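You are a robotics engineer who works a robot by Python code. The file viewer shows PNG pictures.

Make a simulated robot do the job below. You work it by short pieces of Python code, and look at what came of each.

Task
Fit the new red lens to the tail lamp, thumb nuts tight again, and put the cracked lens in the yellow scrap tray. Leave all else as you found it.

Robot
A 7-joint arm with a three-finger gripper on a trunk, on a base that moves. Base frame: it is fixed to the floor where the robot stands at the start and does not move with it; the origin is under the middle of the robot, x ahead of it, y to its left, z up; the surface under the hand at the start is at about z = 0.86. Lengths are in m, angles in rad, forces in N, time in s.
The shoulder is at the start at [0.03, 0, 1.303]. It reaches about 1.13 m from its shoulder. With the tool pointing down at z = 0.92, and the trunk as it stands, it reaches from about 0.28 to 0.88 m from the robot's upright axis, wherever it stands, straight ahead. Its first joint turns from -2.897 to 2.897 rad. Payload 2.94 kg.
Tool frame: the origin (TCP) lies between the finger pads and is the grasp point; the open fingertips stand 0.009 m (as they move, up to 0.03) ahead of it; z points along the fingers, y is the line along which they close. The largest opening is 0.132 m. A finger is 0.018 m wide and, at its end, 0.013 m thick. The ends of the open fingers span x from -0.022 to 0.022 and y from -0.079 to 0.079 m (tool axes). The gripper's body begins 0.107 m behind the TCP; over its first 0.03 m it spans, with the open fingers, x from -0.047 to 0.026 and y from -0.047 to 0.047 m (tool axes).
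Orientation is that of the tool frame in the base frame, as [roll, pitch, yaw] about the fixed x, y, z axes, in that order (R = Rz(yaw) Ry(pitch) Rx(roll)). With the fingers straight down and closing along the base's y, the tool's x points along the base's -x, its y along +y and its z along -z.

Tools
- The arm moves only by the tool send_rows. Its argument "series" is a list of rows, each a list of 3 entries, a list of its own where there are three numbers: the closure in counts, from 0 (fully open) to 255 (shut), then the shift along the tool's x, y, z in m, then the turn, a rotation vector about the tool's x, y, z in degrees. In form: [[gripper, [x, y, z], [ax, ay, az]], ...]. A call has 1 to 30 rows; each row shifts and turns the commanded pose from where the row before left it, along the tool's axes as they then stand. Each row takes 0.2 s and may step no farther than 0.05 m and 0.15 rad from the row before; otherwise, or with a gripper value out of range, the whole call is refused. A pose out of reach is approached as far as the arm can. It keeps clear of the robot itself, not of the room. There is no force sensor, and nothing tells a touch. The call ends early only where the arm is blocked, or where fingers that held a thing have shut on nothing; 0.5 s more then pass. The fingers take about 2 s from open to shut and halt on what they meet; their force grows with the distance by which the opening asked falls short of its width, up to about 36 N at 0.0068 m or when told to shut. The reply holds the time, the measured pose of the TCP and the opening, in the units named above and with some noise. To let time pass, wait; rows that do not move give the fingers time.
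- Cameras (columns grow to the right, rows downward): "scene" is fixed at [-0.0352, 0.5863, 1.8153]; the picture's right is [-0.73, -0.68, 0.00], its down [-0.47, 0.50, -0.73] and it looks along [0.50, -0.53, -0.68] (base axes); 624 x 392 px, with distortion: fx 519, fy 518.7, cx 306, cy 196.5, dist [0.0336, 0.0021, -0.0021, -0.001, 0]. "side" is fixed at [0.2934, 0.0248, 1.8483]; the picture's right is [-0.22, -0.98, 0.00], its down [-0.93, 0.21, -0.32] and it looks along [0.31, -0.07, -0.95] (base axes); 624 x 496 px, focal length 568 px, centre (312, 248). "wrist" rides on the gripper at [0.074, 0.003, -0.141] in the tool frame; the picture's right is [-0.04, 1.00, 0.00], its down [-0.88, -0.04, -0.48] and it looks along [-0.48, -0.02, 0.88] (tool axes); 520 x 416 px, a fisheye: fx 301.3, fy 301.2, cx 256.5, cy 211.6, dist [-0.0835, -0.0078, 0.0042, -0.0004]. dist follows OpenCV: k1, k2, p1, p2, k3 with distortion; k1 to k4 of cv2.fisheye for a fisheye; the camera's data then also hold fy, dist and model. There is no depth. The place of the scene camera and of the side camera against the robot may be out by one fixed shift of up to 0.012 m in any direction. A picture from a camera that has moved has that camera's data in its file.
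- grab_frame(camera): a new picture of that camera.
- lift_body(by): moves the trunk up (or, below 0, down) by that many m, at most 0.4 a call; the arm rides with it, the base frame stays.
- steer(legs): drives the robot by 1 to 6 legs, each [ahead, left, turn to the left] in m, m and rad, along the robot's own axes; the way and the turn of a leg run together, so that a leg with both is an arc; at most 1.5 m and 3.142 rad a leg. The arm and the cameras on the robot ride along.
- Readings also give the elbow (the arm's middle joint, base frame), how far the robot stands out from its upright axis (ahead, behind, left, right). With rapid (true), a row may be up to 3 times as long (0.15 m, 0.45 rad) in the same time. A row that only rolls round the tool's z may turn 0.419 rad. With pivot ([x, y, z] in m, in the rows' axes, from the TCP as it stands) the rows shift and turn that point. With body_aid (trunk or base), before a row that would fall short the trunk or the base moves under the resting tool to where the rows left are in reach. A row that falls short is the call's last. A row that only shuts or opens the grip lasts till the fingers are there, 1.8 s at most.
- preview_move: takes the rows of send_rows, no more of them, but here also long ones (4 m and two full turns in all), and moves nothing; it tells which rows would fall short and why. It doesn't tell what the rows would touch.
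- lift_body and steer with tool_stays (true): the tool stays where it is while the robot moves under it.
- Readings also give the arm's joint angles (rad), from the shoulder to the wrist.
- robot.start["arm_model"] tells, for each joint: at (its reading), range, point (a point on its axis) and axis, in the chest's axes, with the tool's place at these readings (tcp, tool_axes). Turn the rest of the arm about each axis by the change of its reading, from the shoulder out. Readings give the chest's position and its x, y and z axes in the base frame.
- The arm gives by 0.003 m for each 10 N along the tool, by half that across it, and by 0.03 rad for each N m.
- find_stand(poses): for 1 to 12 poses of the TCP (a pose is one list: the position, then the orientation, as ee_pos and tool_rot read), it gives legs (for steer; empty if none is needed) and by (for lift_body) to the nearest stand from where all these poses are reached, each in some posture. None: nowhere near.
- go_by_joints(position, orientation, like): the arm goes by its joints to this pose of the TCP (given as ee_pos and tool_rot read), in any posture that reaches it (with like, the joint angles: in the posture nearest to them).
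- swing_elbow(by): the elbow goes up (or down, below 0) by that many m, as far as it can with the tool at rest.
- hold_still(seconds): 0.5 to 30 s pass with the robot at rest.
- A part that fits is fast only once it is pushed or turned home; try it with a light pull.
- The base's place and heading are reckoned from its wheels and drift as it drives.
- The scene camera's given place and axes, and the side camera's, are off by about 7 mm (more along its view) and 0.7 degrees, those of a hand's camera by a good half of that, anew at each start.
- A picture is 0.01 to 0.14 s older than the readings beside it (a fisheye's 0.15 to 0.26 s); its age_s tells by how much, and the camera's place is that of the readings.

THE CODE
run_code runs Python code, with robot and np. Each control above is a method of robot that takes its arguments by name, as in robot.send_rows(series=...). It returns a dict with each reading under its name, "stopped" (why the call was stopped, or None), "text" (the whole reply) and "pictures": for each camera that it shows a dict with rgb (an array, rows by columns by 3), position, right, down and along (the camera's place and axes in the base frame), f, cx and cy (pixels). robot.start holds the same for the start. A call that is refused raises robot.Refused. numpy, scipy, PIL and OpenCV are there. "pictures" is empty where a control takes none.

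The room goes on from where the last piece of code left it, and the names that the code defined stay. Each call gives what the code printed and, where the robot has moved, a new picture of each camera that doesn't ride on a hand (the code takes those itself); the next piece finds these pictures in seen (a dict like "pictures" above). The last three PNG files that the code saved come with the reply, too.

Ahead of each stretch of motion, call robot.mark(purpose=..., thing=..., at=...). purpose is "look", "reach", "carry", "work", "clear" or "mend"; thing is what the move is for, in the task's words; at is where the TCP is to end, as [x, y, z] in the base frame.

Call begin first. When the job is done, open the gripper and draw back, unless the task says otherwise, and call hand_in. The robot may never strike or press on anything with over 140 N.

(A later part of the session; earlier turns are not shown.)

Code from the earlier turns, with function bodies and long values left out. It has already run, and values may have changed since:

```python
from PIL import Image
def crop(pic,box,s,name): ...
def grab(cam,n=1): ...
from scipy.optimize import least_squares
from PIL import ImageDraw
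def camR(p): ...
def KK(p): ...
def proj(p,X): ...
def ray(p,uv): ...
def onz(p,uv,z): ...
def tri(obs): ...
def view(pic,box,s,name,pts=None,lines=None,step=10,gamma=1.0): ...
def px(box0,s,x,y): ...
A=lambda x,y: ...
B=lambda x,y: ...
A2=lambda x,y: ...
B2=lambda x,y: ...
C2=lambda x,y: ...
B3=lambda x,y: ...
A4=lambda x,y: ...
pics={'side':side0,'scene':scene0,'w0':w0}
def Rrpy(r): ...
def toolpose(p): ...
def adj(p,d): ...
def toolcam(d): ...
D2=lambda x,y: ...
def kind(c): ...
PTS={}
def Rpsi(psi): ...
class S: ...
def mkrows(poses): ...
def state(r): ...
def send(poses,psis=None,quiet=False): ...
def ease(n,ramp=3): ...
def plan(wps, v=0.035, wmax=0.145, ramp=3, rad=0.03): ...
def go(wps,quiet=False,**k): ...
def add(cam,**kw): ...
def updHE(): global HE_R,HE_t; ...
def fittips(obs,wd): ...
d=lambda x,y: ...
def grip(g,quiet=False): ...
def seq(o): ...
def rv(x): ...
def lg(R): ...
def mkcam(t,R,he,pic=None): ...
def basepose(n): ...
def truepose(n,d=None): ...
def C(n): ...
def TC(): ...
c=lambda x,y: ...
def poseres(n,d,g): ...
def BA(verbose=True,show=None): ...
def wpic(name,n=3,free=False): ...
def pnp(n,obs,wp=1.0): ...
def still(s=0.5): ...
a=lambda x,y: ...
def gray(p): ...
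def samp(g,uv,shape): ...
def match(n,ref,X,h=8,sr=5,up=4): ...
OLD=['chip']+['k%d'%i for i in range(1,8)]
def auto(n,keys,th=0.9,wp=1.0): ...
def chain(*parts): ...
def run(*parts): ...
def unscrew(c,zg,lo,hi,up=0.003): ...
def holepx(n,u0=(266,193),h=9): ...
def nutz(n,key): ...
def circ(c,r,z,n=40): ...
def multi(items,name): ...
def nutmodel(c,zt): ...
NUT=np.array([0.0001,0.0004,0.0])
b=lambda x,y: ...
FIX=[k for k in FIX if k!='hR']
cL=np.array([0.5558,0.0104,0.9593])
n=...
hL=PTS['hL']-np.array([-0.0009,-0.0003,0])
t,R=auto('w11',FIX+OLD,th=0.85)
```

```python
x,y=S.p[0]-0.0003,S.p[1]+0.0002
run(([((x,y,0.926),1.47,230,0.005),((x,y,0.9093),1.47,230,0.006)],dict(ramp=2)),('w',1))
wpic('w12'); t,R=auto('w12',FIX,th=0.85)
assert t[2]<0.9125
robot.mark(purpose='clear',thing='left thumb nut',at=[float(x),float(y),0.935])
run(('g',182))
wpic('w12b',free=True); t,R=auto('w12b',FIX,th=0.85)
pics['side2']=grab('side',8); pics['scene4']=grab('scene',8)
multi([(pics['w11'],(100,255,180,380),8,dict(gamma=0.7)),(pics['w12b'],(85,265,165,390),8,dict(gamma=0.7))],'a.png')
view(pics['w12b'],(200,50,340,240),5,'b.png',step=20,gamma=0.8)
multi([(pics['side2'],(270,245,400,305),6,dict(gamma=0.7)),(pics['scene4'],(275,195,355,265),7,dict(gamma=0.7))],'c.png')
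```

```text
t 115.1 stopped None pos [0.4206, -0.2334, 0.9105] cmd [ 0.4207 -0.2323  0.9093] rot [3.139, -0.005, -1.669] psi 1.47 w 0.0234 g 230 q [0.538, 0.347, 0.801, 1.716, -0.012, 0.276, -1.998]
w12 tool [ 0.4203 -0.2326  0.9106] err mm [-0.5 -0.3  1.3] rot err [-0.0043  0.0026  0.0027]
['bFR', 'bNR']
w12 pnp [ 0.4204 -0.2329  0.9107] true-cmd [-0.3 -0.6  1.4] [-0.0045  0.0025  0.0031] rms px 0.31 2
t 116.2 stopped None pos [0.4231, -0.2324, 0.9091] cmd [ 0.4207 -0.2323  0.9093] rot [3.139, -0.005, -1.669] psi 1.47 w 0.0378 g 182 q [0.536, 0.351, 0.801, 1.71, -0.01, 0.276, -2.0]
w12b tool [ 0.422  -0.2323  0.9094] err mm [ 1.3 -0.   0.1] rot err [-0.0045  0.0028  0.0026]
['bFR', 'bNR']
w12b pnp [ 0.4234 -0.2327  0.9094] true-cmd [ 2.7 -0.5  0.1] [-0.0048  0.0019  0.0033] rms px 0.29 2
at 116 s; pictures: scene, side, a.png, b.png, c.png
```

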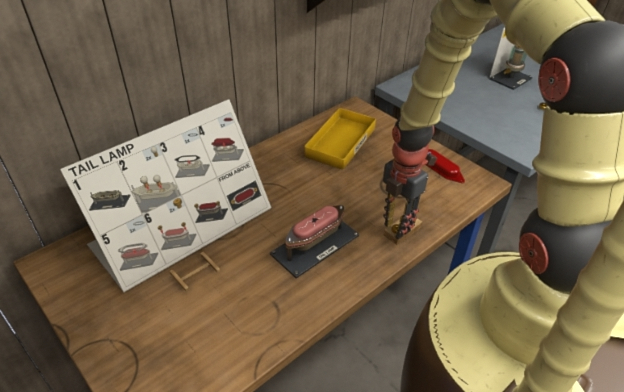

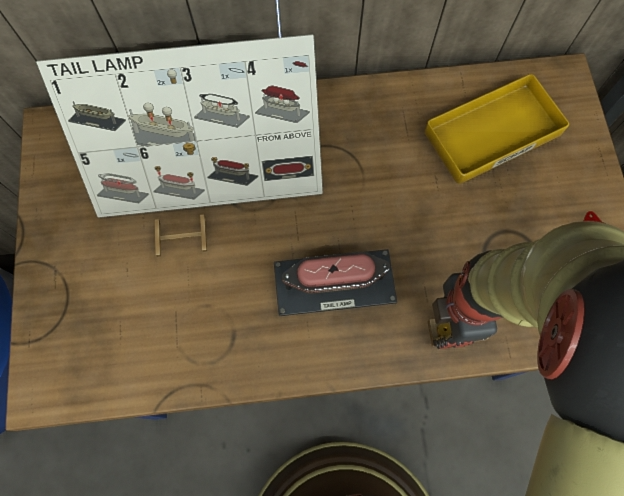

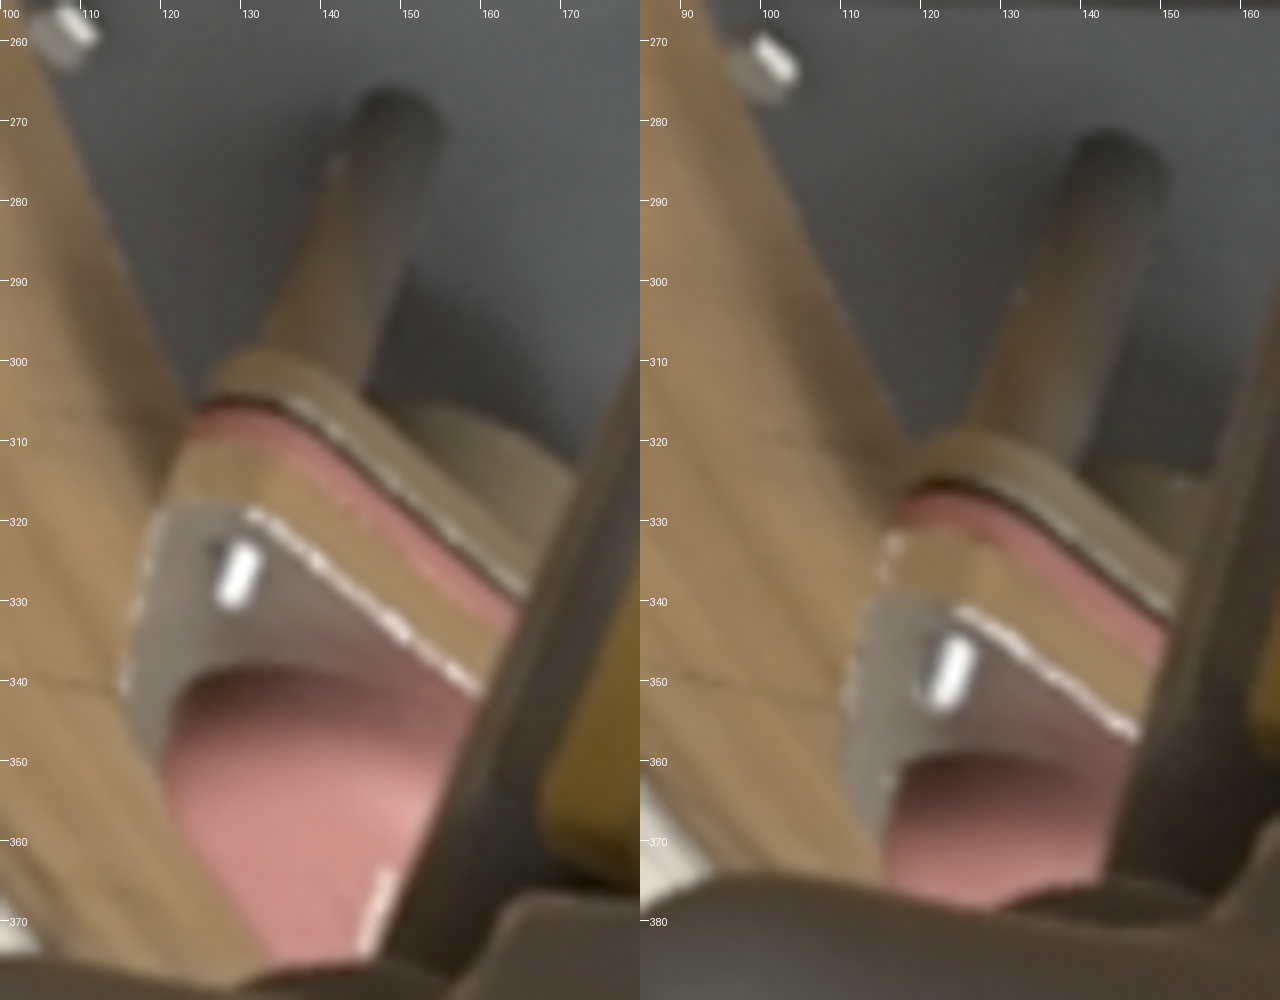

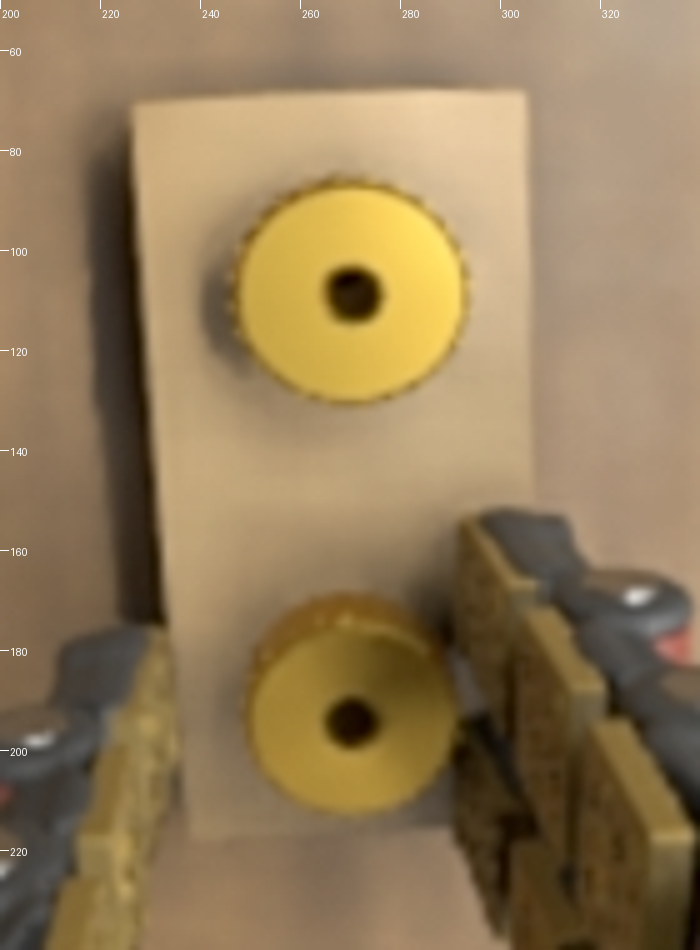

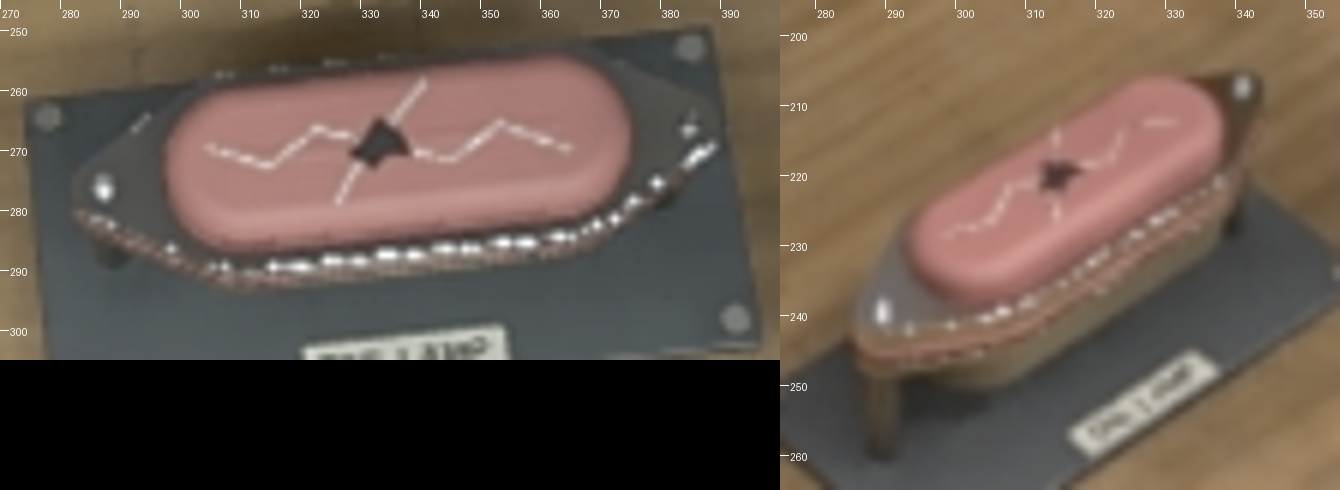

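```python
SL=PTS['nutL'][:2].copy(); SR=PTS['nutR'][:2].copy(); LC=(SL+SR)/2; AX=(SL-SR)/np.linalg.norm(SL-SR); AY=np.array([-AX[1],AX[0]])
print(LC,np.linalg.norm(SL-SR),np.arctan2(AX[1],AX[0]),'plate',np.arctan2(*(PTS['sFL']-PTS['sFR'])[[1,0]]),np.arctan2(*(PTS['sNL']-PTS['sNR'])[[1,0]]),np.mean([PTS[k] for k in('sFL','sFR','sNL','sNR')],0))
from scipy.spatial import ConvexHull
def outline(a=0.043,r=0.029,e=0.082,re=0.009):
    P_=np.vstack([circ((s*a,0),r,0,60)[:,:2] for s in(-1,1)]+([circ((s*e,0),re,0,40)[:,:2] for s in(-1,1)] if re else []))
    v=P_[ConvexHull(P_).vertices]; v=np.vstack([v,v[0]]); d=np.r_[0,np.cumsum(np.linalg.norm(np.diff(v,axis=0),axis=1))]; s=np.linspace(0,d[-1],300)
    return np.c_[np.interp(s,d,v[:,0]),np.interp(s,d,v[:,1])]
def L2W(P_,z,c=None,ax=None):
    c=LC if c is None else c; ax=AX if ax is None else ax; ay=np.array([-ax[1],ax[0]]); P_=np.atleast_2d(P_)
    return np.c_[c[:2]+P_[:,:1]*ax+P_[:,1:2]*ay,np.full(len(P_),z)]
def ortho(n,z,c=None,ax=None,hx=0.105,hy=0.045,s=6000,gamma=0.8,lines=None,cam=None):
    u=np.arange(-hx,hx,1/s); v=np.arange(hy,-hy,-1/s); U,V=np.meshgrid(u,v)
    uv=proj(C(n) if cam is None else cam,L2W(np.c_[U.ravel(),V.ravel()],z,c,ax)); im=samp(pics[n]['rgb'],uv,U.shape); im=Image.fromarray((255*(im/255.)**gamma).astype(np.uint8)); d=ImageDraw.Draw(im)
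    for k in range(-int(hx*100),int(hx*100)+1): x=(k/100+hx)*s; d.line([(x,0),(x,8)],fill='cyan'); d.text((x+2,8),str(k*10),fill='cyan')
    for k in range(-int(hy*100),int(hy*100)+1): y=(hy-k/100)*s; d.line([(0,y),(8,y)],fill='cyan'); d.text((10,y-4),str(k*10),fill='cyan')
    for L in lines or []: d.line([((x+hx)*s,(hy-y)*s) for x,y in L[:,:2]],fill='lime')
    return im
def vst(ims,name):
    o=Image.new('RGB',(max(i.width for i in ims),sum(i.height for i in ims))); y=0
    for i in ims: o.paste(i,(0,y)); y+=i.height
    o.save(name)
ol=outline()
vst([ortho('w2',0.935,lines=[ol]),ortho('wL5',0.935,lines=[ol])],'a.png')
pnp('w11',[('bFR',np.array([567,180])/2.5),('bNR',np.array([739,173])/2.5),('sFR',px((100,255),8,62,42))])
ax_=lambda n,zs:proj(C(n),[np.r_[SR,z] for z in zs])
view(pics['w11'],(105,285,175,375),14,'b.png',gamma=0.7,lines=[proj(C('w11'),L2W(ol,z)) for z in(0.935,0.927,0.923)],pts=ax_('w11',[0.935,0.940,0.945]))
```

```text
[ 0.54718273 -0.07018039] 0.16380288438064788 1.4698347507231422 plate 1.4707223511774936 1.4709816145235284 [ 0.54670283 -0.07002562  0.86916047]
w11 pnp [ 0.4213 -0.2334  0.9331] true-cmd [ 0.2 -0.9 -0.9] [-0.008   0.0041  0.0024] rms px 0.39 3
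at 116 s; pictures: a.png, b.png
```

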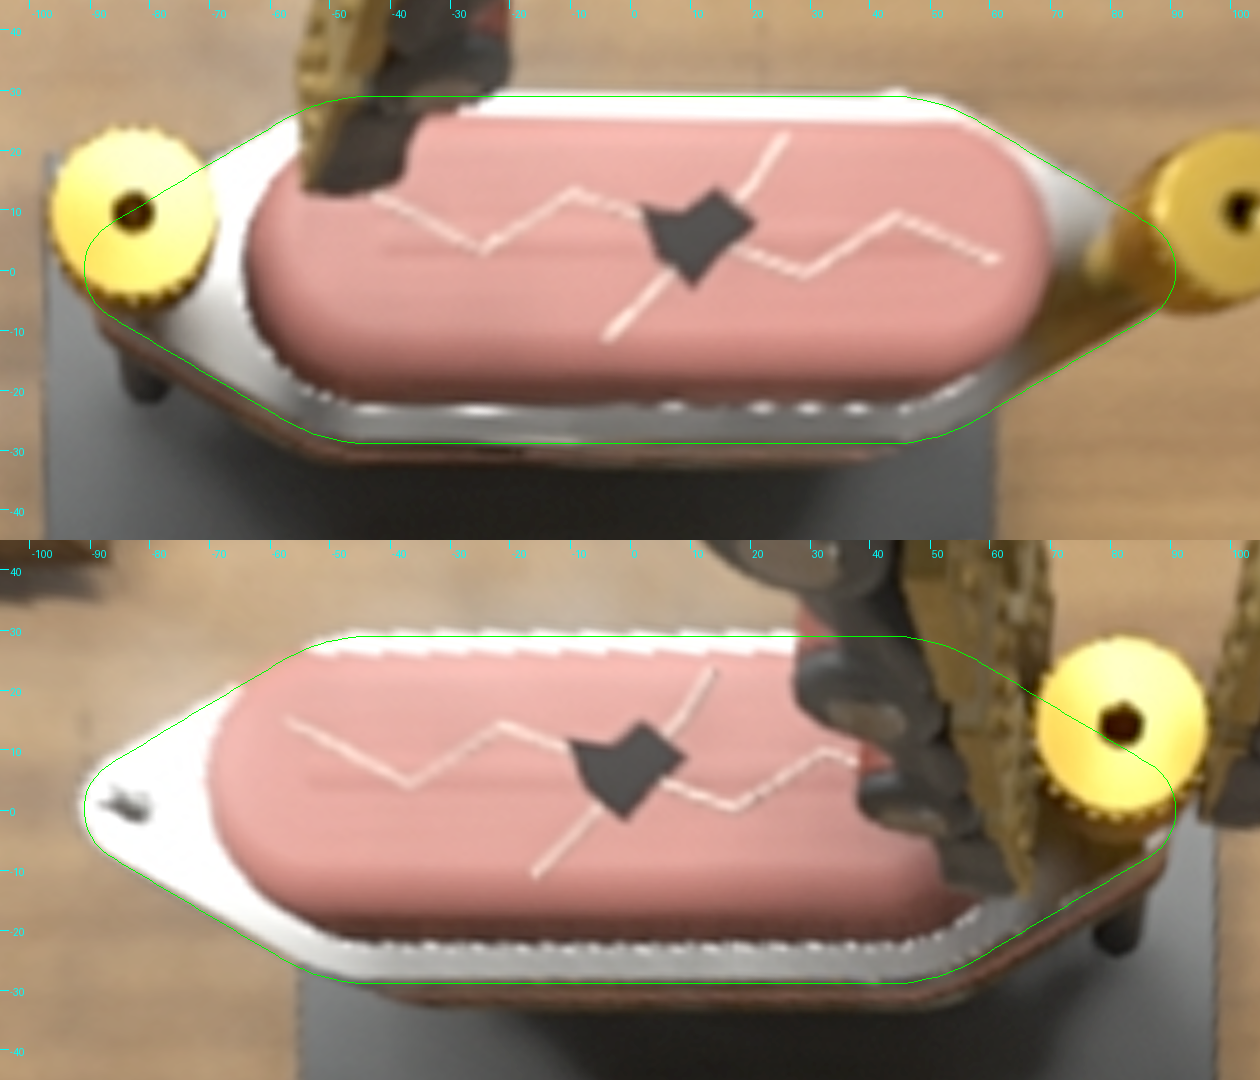

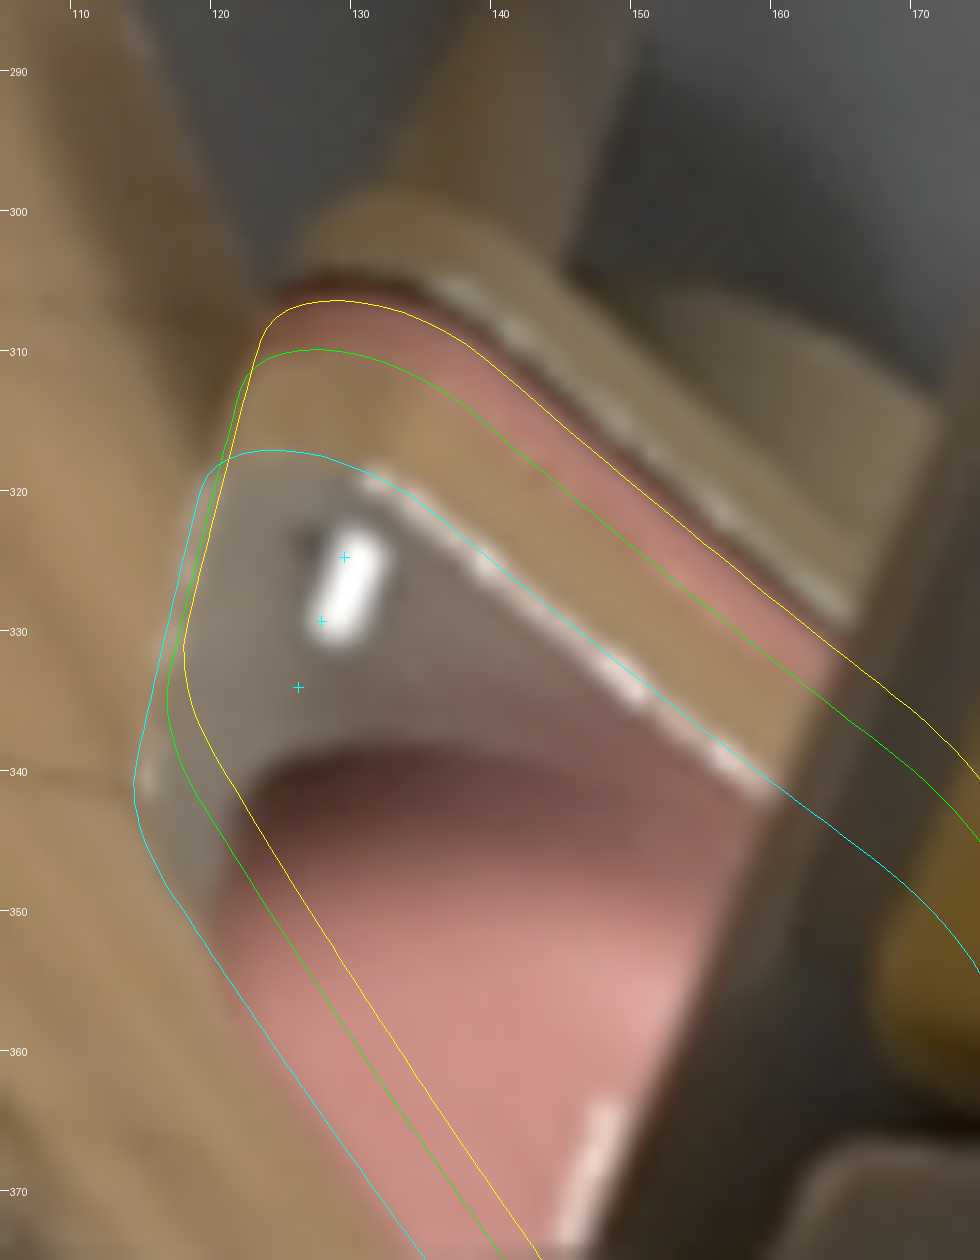

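```python
x,y=S.p[:2]; PSI=1.4705
cC=np.r_[LC-np.array([-0.0002,0.0005]),0]
robot.mark(purpose='reach',thing='chrome rim of the tail lamp',at=[float(cC[0]),float(cC[1]),0.959])
run(([((x,y,0.932),PSI,182,0.010),((x+0.02,y+0.03,0.995),PSI,150),((cC[0]-0.02,cC[1]-0.03,1.012),PSI,104),((cC[0],cC[1],0.988),PSI,104,0.018)],dict(ramp=2)),('w',2))
wpic('w13',free=True); t,R=auto('w13',FIX+OLD,th=0.85)
view(pics['w13'],(0,0,520,416),2.5,'a.png',step=20,pts=proj(C('w13'),list(PTS.values())))
view(pics['w13'],(180,30,350,300),4.5,'b.png',step=20,gamma=0.8)
vst([ortho('w13',0.9355,lines=[ol])],'c.png')
```

```text
t 119.7 stopped None pos [0.5459, -0.0707, 0.986] cmd [ 0.5474 -0.0707  0.988 ] rot [-3.139, -0.005, -1.671] psi 1.47 w 0.0765 g 104 q [0.136, 0.321, 0.681, 1.641, -0.007, 0.494, -1.6]
w13 tool [ 0.5467 -0.0698  0.9866] err mm [-0.7  0.9 -1.4] rot err [-0.0051 -0.0007  0.0008]
['sFR', 'sNR', 'rackNR', 'chip', 'k1', 'k2', 'k3', 'k5', 'k6']
w13 pnp [ 0.5473 -0.0695  0.9866] true-cmd [-0.   1.1 -1.4] [-0.0059 -0.0006  0.0009] rms px 0.44 9
at 120 s; pictures: scene, side, a.png, b.png, c.png
```

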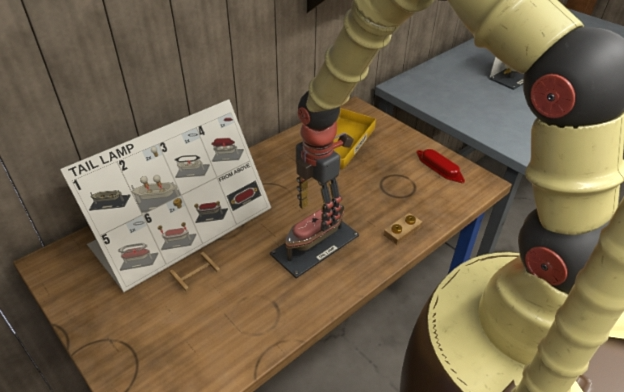

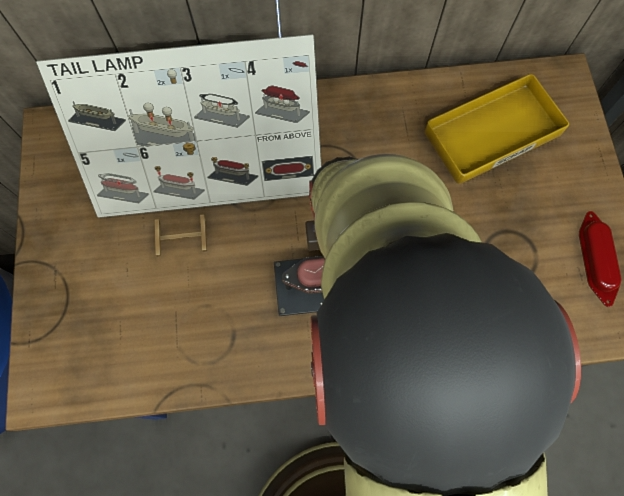

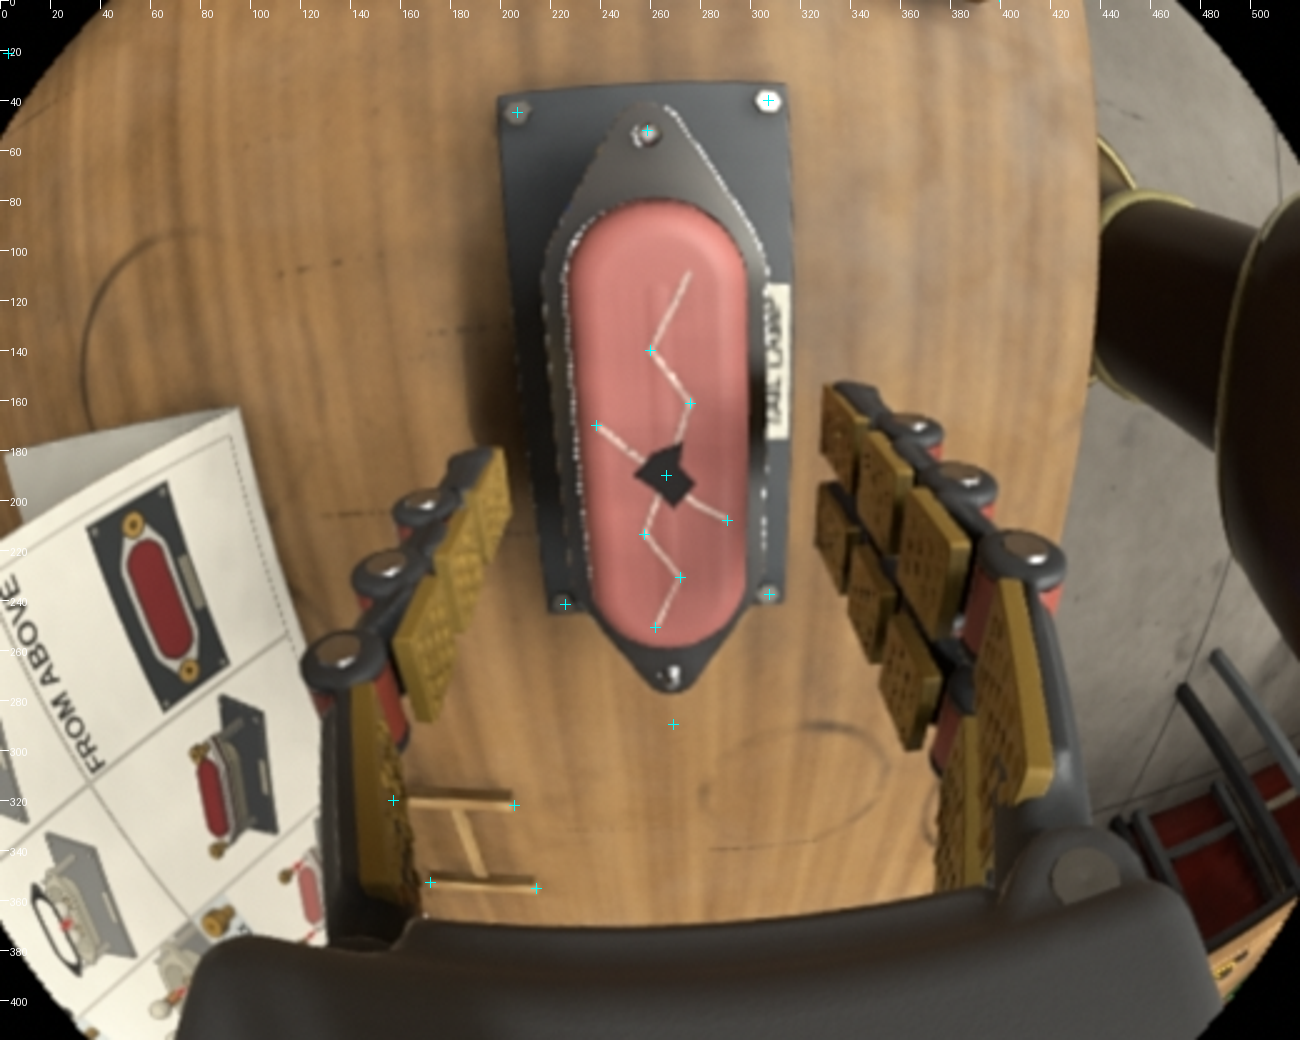

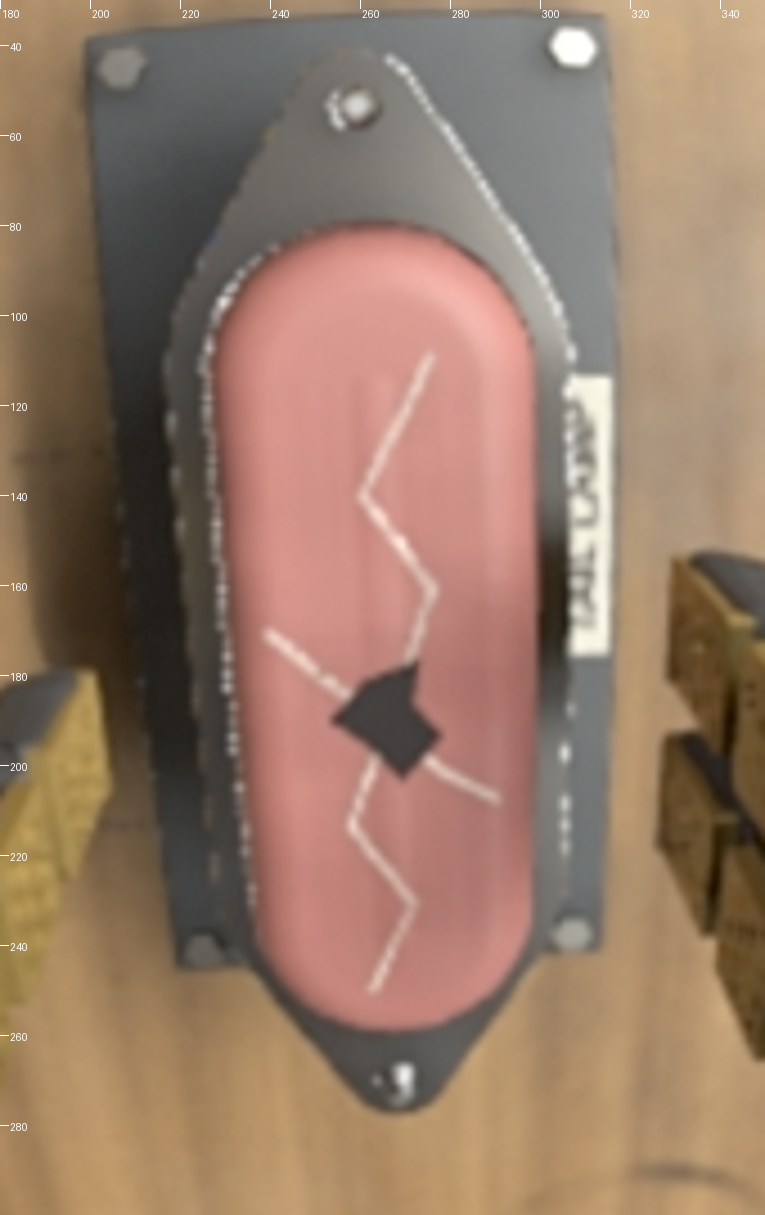

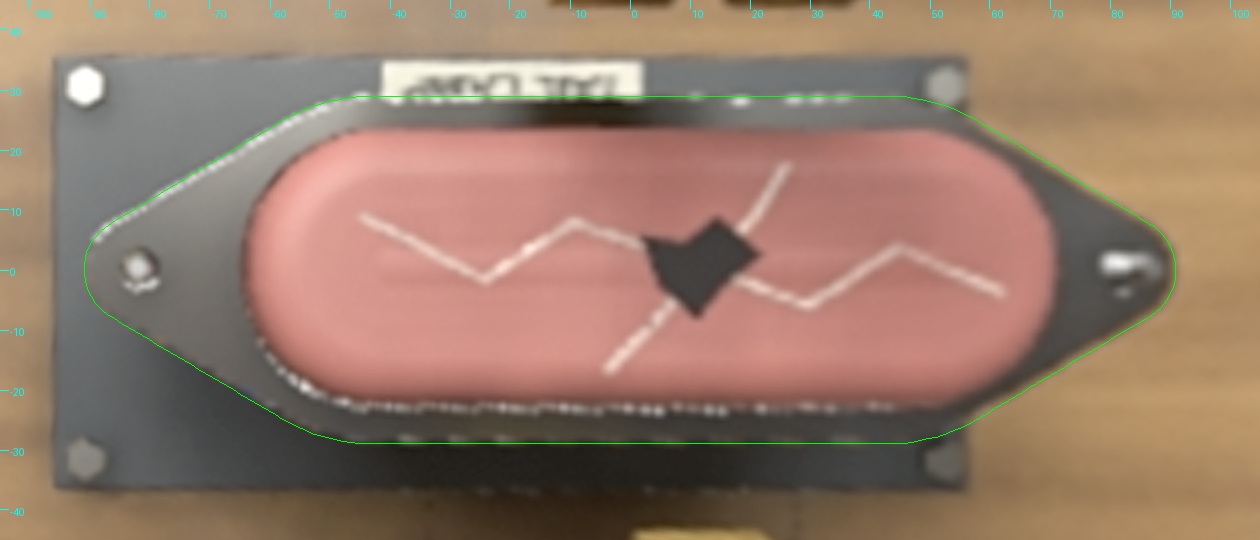

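```python
def tiles(n,cs,name,h=10,s=20,gamma=0.7,cols=3,pts=None,lines=None):
    ims=[]; org=[]
    for c in cs:
        u,v=int(round(c[0])),int(round(c[1])); view(pics[n],(u-h,v-h,u+h,v+h),s,'t_.png',gamma=gamma,step=5,pts=pts,lines=lines); ims.append(Image.open('t_.png').copy()); org.append((u-h,v-h))
    W=2*h*s; o=Image.new('RGB',(W*cols,W*(-(-len(ims)//cols))))
    for i,im in enumerate(ims): o.paste(im,(W*(i%cols),W*(i//cols)))
    import os; os.remove('t_.png'); o.save(name)
    return lambda x,y:np.array(org[int(y//W)*cols+int(x//W)])+np.array([x%W,y%W])/s
T13=tiles('w13',[(207,45),(259,53),(307,40),(225,241),(268,270),(307,237)],'a.png')
b=lambda x,y:px((180,30),4.5,x,y)
def fittips(obs,wd):
    tc=TC()
    def f(x): return np.concatenate([proj(tc,(X,x[1]+sg*x[2]/2,x[0]))[0]-uv for X,sg,uv in obs])
    s=least_squares(f,[0.02,0,wd]); print('tip z,yc,width',s.x.round(4),s.fun.round(1))
fittips([(0.009,-1,b(96,668)),(-0.009,-1,b(113,782)),(0.022,1,b(669,557)),(0.004,1,b(666,682)),(-0.004,1,b(660,735)),(-0.022,1,b(655,846))],0.0765)
```

```text
tip z,yc,width [0.0281 0.0001 0.0764] [ 0.1  0.7  0.   1.8  0.  -0.9 -0.4 -0.8  0.4 -0.7 -0.1 -0.3]
at 120 s; pictures: a.png
```

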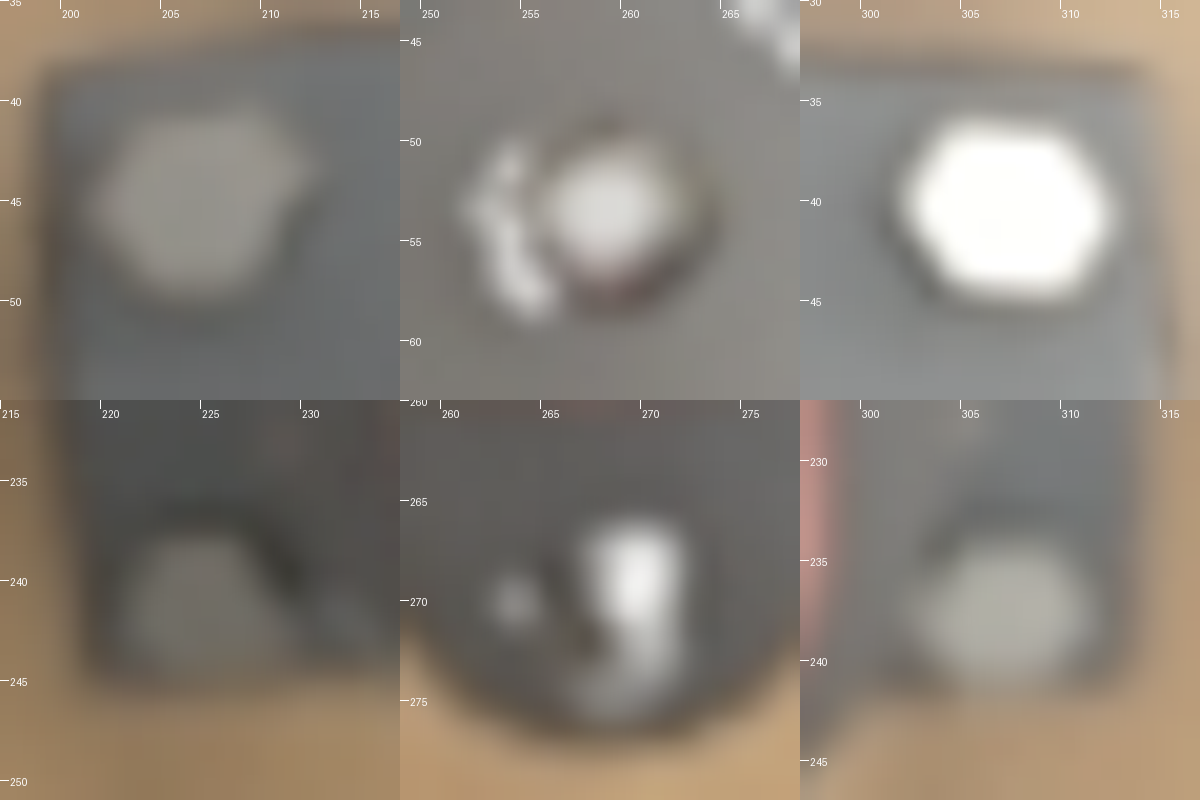

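```python
add('w13',sFR=T13(193,207),sNR=T13(1008,207),sFL=T13(207,607),sNL=T13(1007,613),k1=b(371,992),k2=b(415,904),k3=b(351,826),k4=b(435,592),k5=b(361,496),k6=b(263,630),k7=b(499,800),chip=b(389,720))
add('w13',rackNR=np.array([515,803])/2.5,rackNL=np.array([537,887])/2.5); 
BA(False,show=['nutL','nutR','chip','sFR','sFL','sNL','sNR','hL','hR','lensN','lensF','ring','rackFR'])
SL=PTS['nutL'][:2].copy(); SR=PTS['nutR'][:2].copy(); LC=(SL+SR)/2; AX=(SL-SR)/np.linalg.norm(SL-SR); AY=np.array([-AX[1],AX[0]])
print(LC,np.arctan2(AX[1],AX[0]),'stud R',onz(C('w13'),T13(606,210),0.941),'stud L',onz(C('w13'),T13(612,690),0.941),np.mean([PTS[k] for k in('sFL','sFR','sNL','sNR')],0))
vst([ortho('w13',0.9355,lines=[ol]),ortho('w2',0.9355,lines=[ol])],'c.png')
```

```text
side [ 0.0012 -0.003   0.0056 -0.0035 -0.0039 -0.0047]
scene [-0.0092 -0.      0.0103  0.0116  0.0084 -0.0036]
he [-0.0052 -0.0029  0.0026 -0.0066  0.0005  0.011 ]
nom [ 0.0001  0.0003 -0.0002 -0.0006  0.0005  0.0008]
cmd [-0.0005  0.0008 -0.0001 -0.003   0.0012  0.0011]
w2 true-cmd mm [-0.9  0.4  0.3] [-0.0023  0.0013 -0.0006] 
w3 true-cmd mm [-0.5  1.6  0.2] [-0.0008  0.0019 -0.0012] 
w4 true-cmd mm [-0.5  1.2 -1.1] [0.0009 0.0019 0.0057] 
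w10 true-cmd mm [-0.6  1.4 -0.4] [-0.0024  0.004   0.005 ] 
w9 true-cmd mm [-0.7  0.9 -0.3] [-0.0055 -0.0002  0.0013] 
w1 true-cmd mm [0.  1.6 0.6] [-0.0031  0.0024 -0.0008] 
w13 true-cmd mm [-0.3  0.9 -1. ] [-0.0044 -0.0004  0.0007] 
w0 true-cmd mm [ 0.2  0.5 -0.1] [ 0.0006  0.0004 -0.0008] 
w7 true-cmd mm [-0.7 -0.6 -0. ] [-0.0057  0.0021  0.0032] 
nutL [0.5553 0.0113 0.9596] [0.0004 0.0004 0.0005] 
nutR [ 0.5388 -0.1517  0.9595] [0.0003 0.0003 0.0005] 
chip [ 0.5469 -0.0648  0.9492] [0.0003 0.0003 0.0005] 
sNL [0.5144 0.0306 0.8691] [0.0004 0.0004 0.0006] 
sNR [ 0.4951 -0.1623  0.8691] [0.0003 0.0003 0.0006] 
sFL [0.5983 0.0223 0.8691] [0.0004 0.0005 0.0006] 
hL [ 0.4201 -0.2328  0.8778] [0.0003 0.0003 0.0005] 
hR [ 0.4151 -0.2827  0.8778] [0.0004 0.0004 0.0006] 
ring [ 0.529  -0.3942  0.8553] [0.0012 0.0014 0.0019] 
lensN [ 0.4099 -0.5337  0.8622] [0.0006 0.0007 0.0009] 
lensF [ 0.5701 -0.5626  0.8622] [0.0009 0.0009 0.001 ] 
rackFR [0.7233 0.1413 0.8669] [0.0008 0.0008 0.0008] 
sFR [ 0.5789 -0.1706  0.8691] [0.0003 0.0003 0.0006] 
[ 0.5470739  -0.07015295] 1.470217865148338 stud R [ 0.53837063 -0.15167938  0.941     ] stud L [0.5552339  0.01212721 0.941     ] [ 0.54667261 -0.06999838  0.86909273]
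at 120 s; pictures: c.png
```

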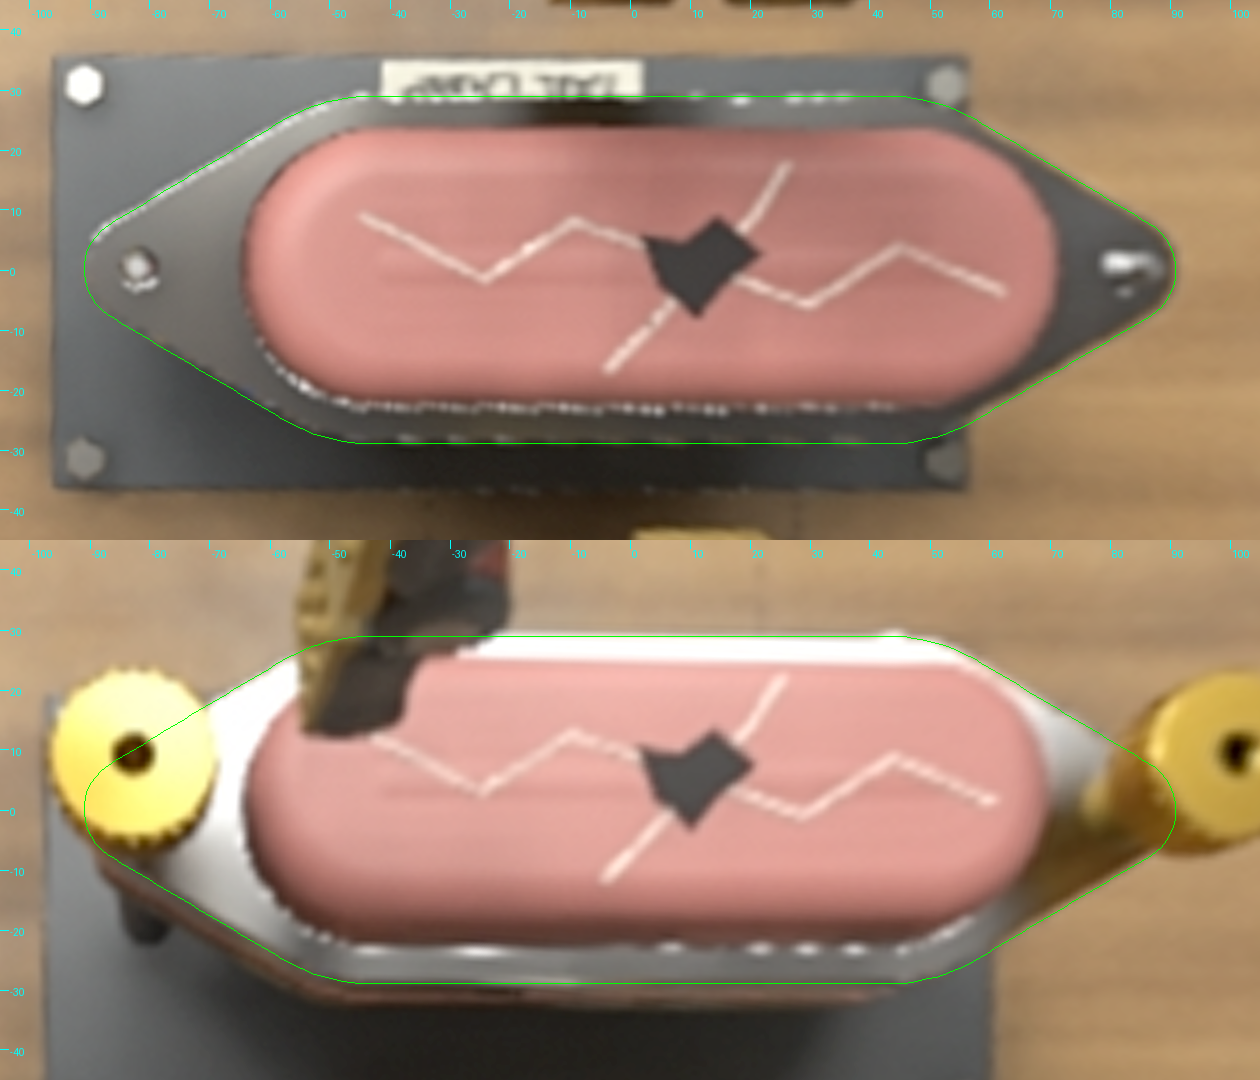

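```python
BT=rv([0.003,-0.0005,0])
def seq(o): return [(x[4],x[:3],BT@Rpsi(x[3])) for x in o],list(o[:,3])
LC=np.array([0.5469,-0.0700]); PSI=1.470
run(([((0.5472,-0.0708,0.9597),PSI,104)],dict(v=0.012,ramp=2)),('w',1))
SCR=['sFR','sFL','sNR','sNL','rackNR','rackNL']
wpic('w14',free=True); t,R=auto('w14',SCR+OLD,th=0.85)
if abs(t[2]-0.9595)<0.001 and abs(t[0]-LC[0])<0.0012:
    run(('g',155),('w',1))
    wpic('w15'); t,R=auto('w15',SCR+OLD,th=0.85)
    view(pics['w15'],(170,20,360,310),4,'b.png',step=20,gamma=0.8)
    pics['scene5']=grab('scene',4); view(pics['scene5'],(275,185,365,265),10,'c.png',gamma=0.7)
```

```text
t 120.8 stopped None pos [0.5472, -0.0701, 0.9583] cmd [ 0.5472 -0.0708  0.9597] rot [-3.141, -0.005, -1.671] psi 1.47 w 0.0765 g 104 q [0.136, 0.367, 0.7, 1.618, -0.009, 0.45, -1.599]
w14 tool [ 0.5467 -0.0703  0.959 ] err mm [-0.5  0.5 -0.7] rot err [-0.0064  0.0003  0.0009]
['sFR', 'sFL', 'sNR', 'rackNR', 'chip', 'k1', 'k2', 'k3', 'k4', 'k5', 'k6', 'k7']
w14 pnp [ 0.5469 -0.0707  0.9598] true-cmd [-0.3  0.1  0.1] [-0.0081  0.0007  0.0008] rms px 0.31 12
t 122.2 stopped None pos [0.5468, -0.0696, 0.9588] cmd [ 0.5472 -0.0708  0.9597] rot [-3.141, -0.005, -1.671] psi 1.47 w 0.0574 g 155 q [0.134, 0.382, 0.674, 1.637, -0.009, 0.447, -1.597]
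w15 tool [ 0.5464 -0.0693  0.9598] err mm [-0.8  1.5  0.1] rot err [-0.0083 -0.      0.001 ]
['sFR', 'sNR', 'rackNR', 'chip', 'k1', 'k2', 'k3', 'k4', 'k5', 'k6', 'k7']
w15 pnp [ 0.5467 -0.0706  0.9599] true-cmd [-0.5  0.2  0.2] [-0.008   0.0003  0.001 ] rms px 0.27 11
at 122 s; pictures: scene, side, b.png, c.png
```

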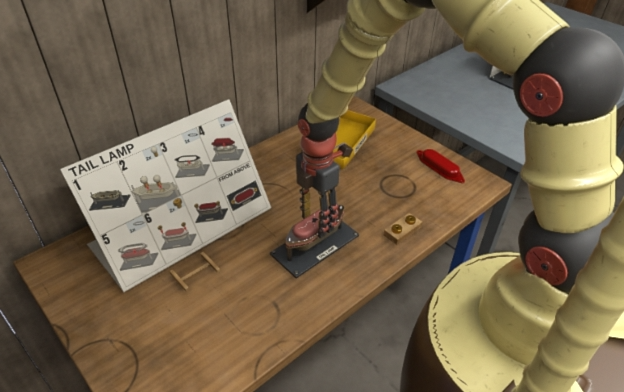

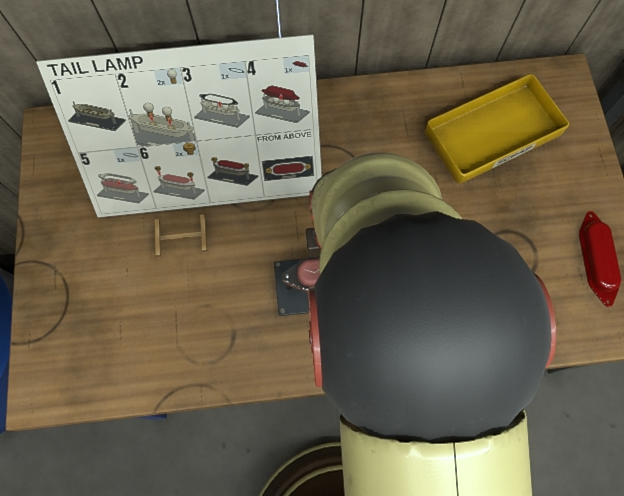

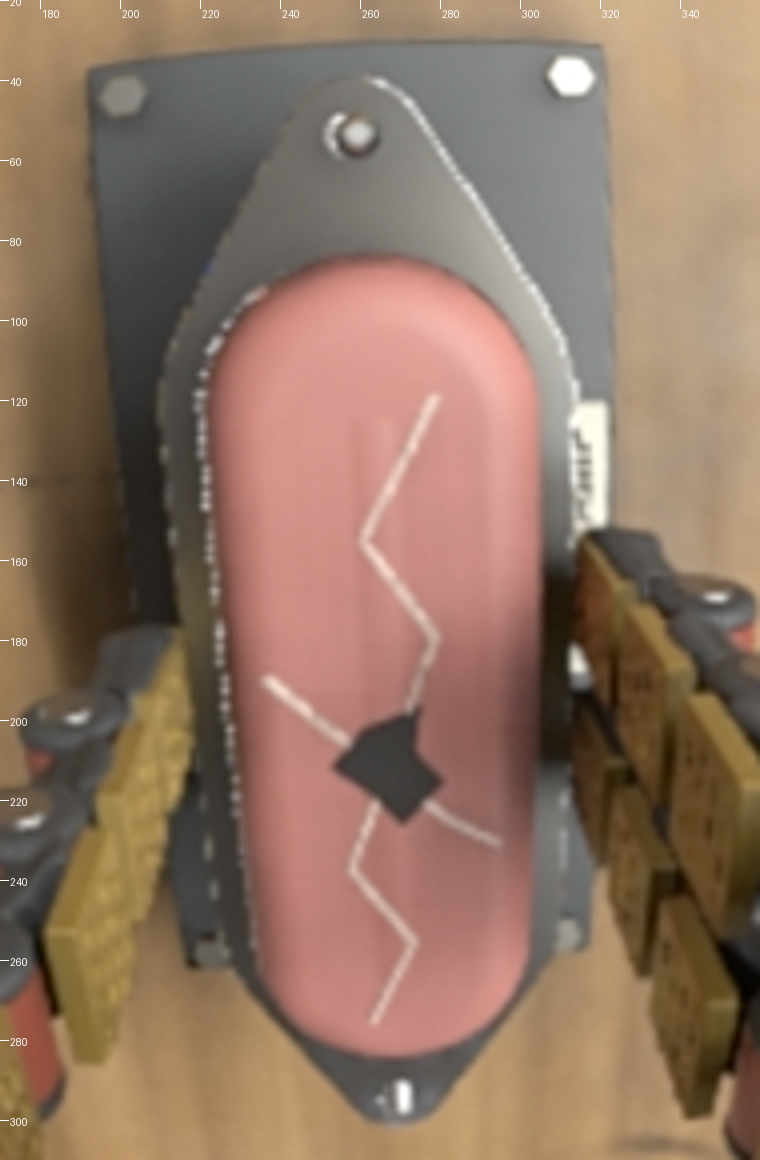

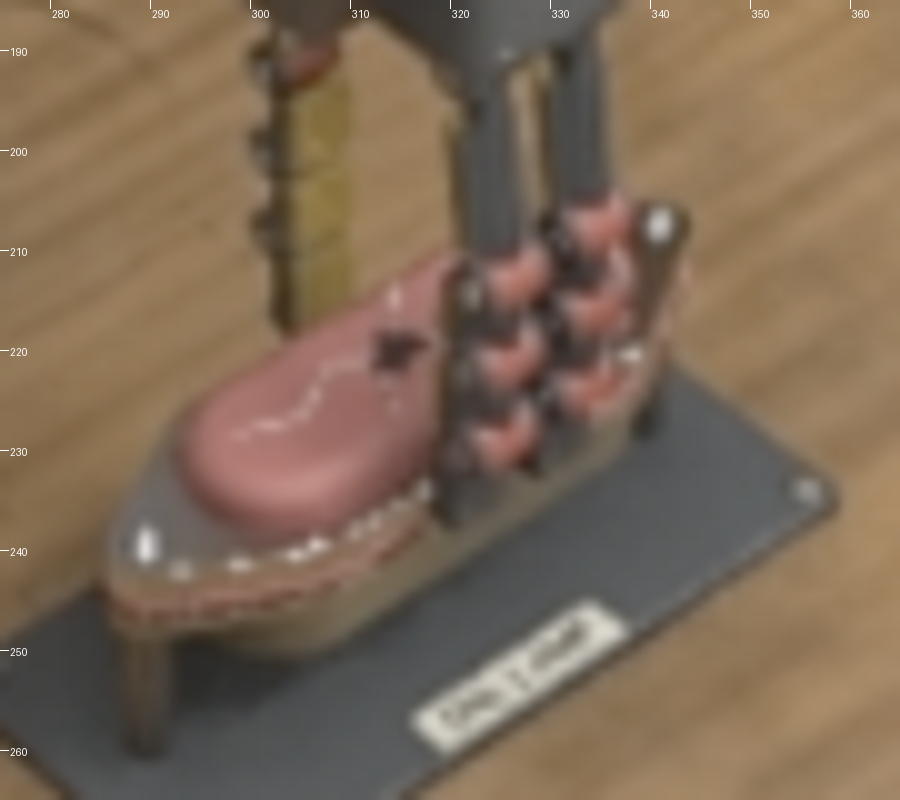

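```python
PARK=np.array([0.438,-0.035])
robot.mark(purpose='carry',thing='chrome rim of the tail lamp',at=[0.438,-0.035,0.891])
x,y=S.p[:2]; CB=S.p.copy()
run(([((x,y,0.977),PSI,155,0.005),((x,y,0.997),PSI,155,0.008)],dict(ramp=2)),('w',1))
wpic('w16',free=True); t,R=auto('w16',SCR+OLD,th=0.85)
view(pics['w16'],(170,20,360,310),4,'b.png',step=20,gamma=0.8)
pics['scene5']=grab('scene',4); view(pics['scene5'],(275,175,365,265),10,'c.png',gamma=0.7)
print('table edge',onz(C('side'),[(200,413),(330,397),(440,382)],0.858))
```

```text
t 124.0 stopped None pos [0.5466, -0.0713, 0.9962] cmd [ 0.5472 -0.0708  0.997 ] rot [3.139, -0.007, -1.671] psi 1.47 w 0.0574 g 155 q [0.136, 0.319, 0.648, 1.667, -0.009, 0.504, -1.6]
w16 tool [ 0.5466 -0.0706  0.9961] err mm [-0.6  0.2 -0.9] rot err [-0.0079  0.003   0.0006]
['sFR', 'sNR', 'rackNR', 'rackNL', 'chip', 'k1', 'k2', 'k3', 'k4', 'k5', 'k6']
w16 pnp [ 0.5465 -0.0718  0.9958] true-cmd [-0.7 -1.  -1.2] [-0.0084  0.0027  0.0009] rms px 0.28 11
table edge [[ 0.37555369  0.19917707  0.858     ]
 [ 0.3550423  -0.01842303  0.858     ]
 [ 0.3397514  -0.20600793  0.858     ]]
at 124 s; pictures: scene, side, b.png, c.png
```

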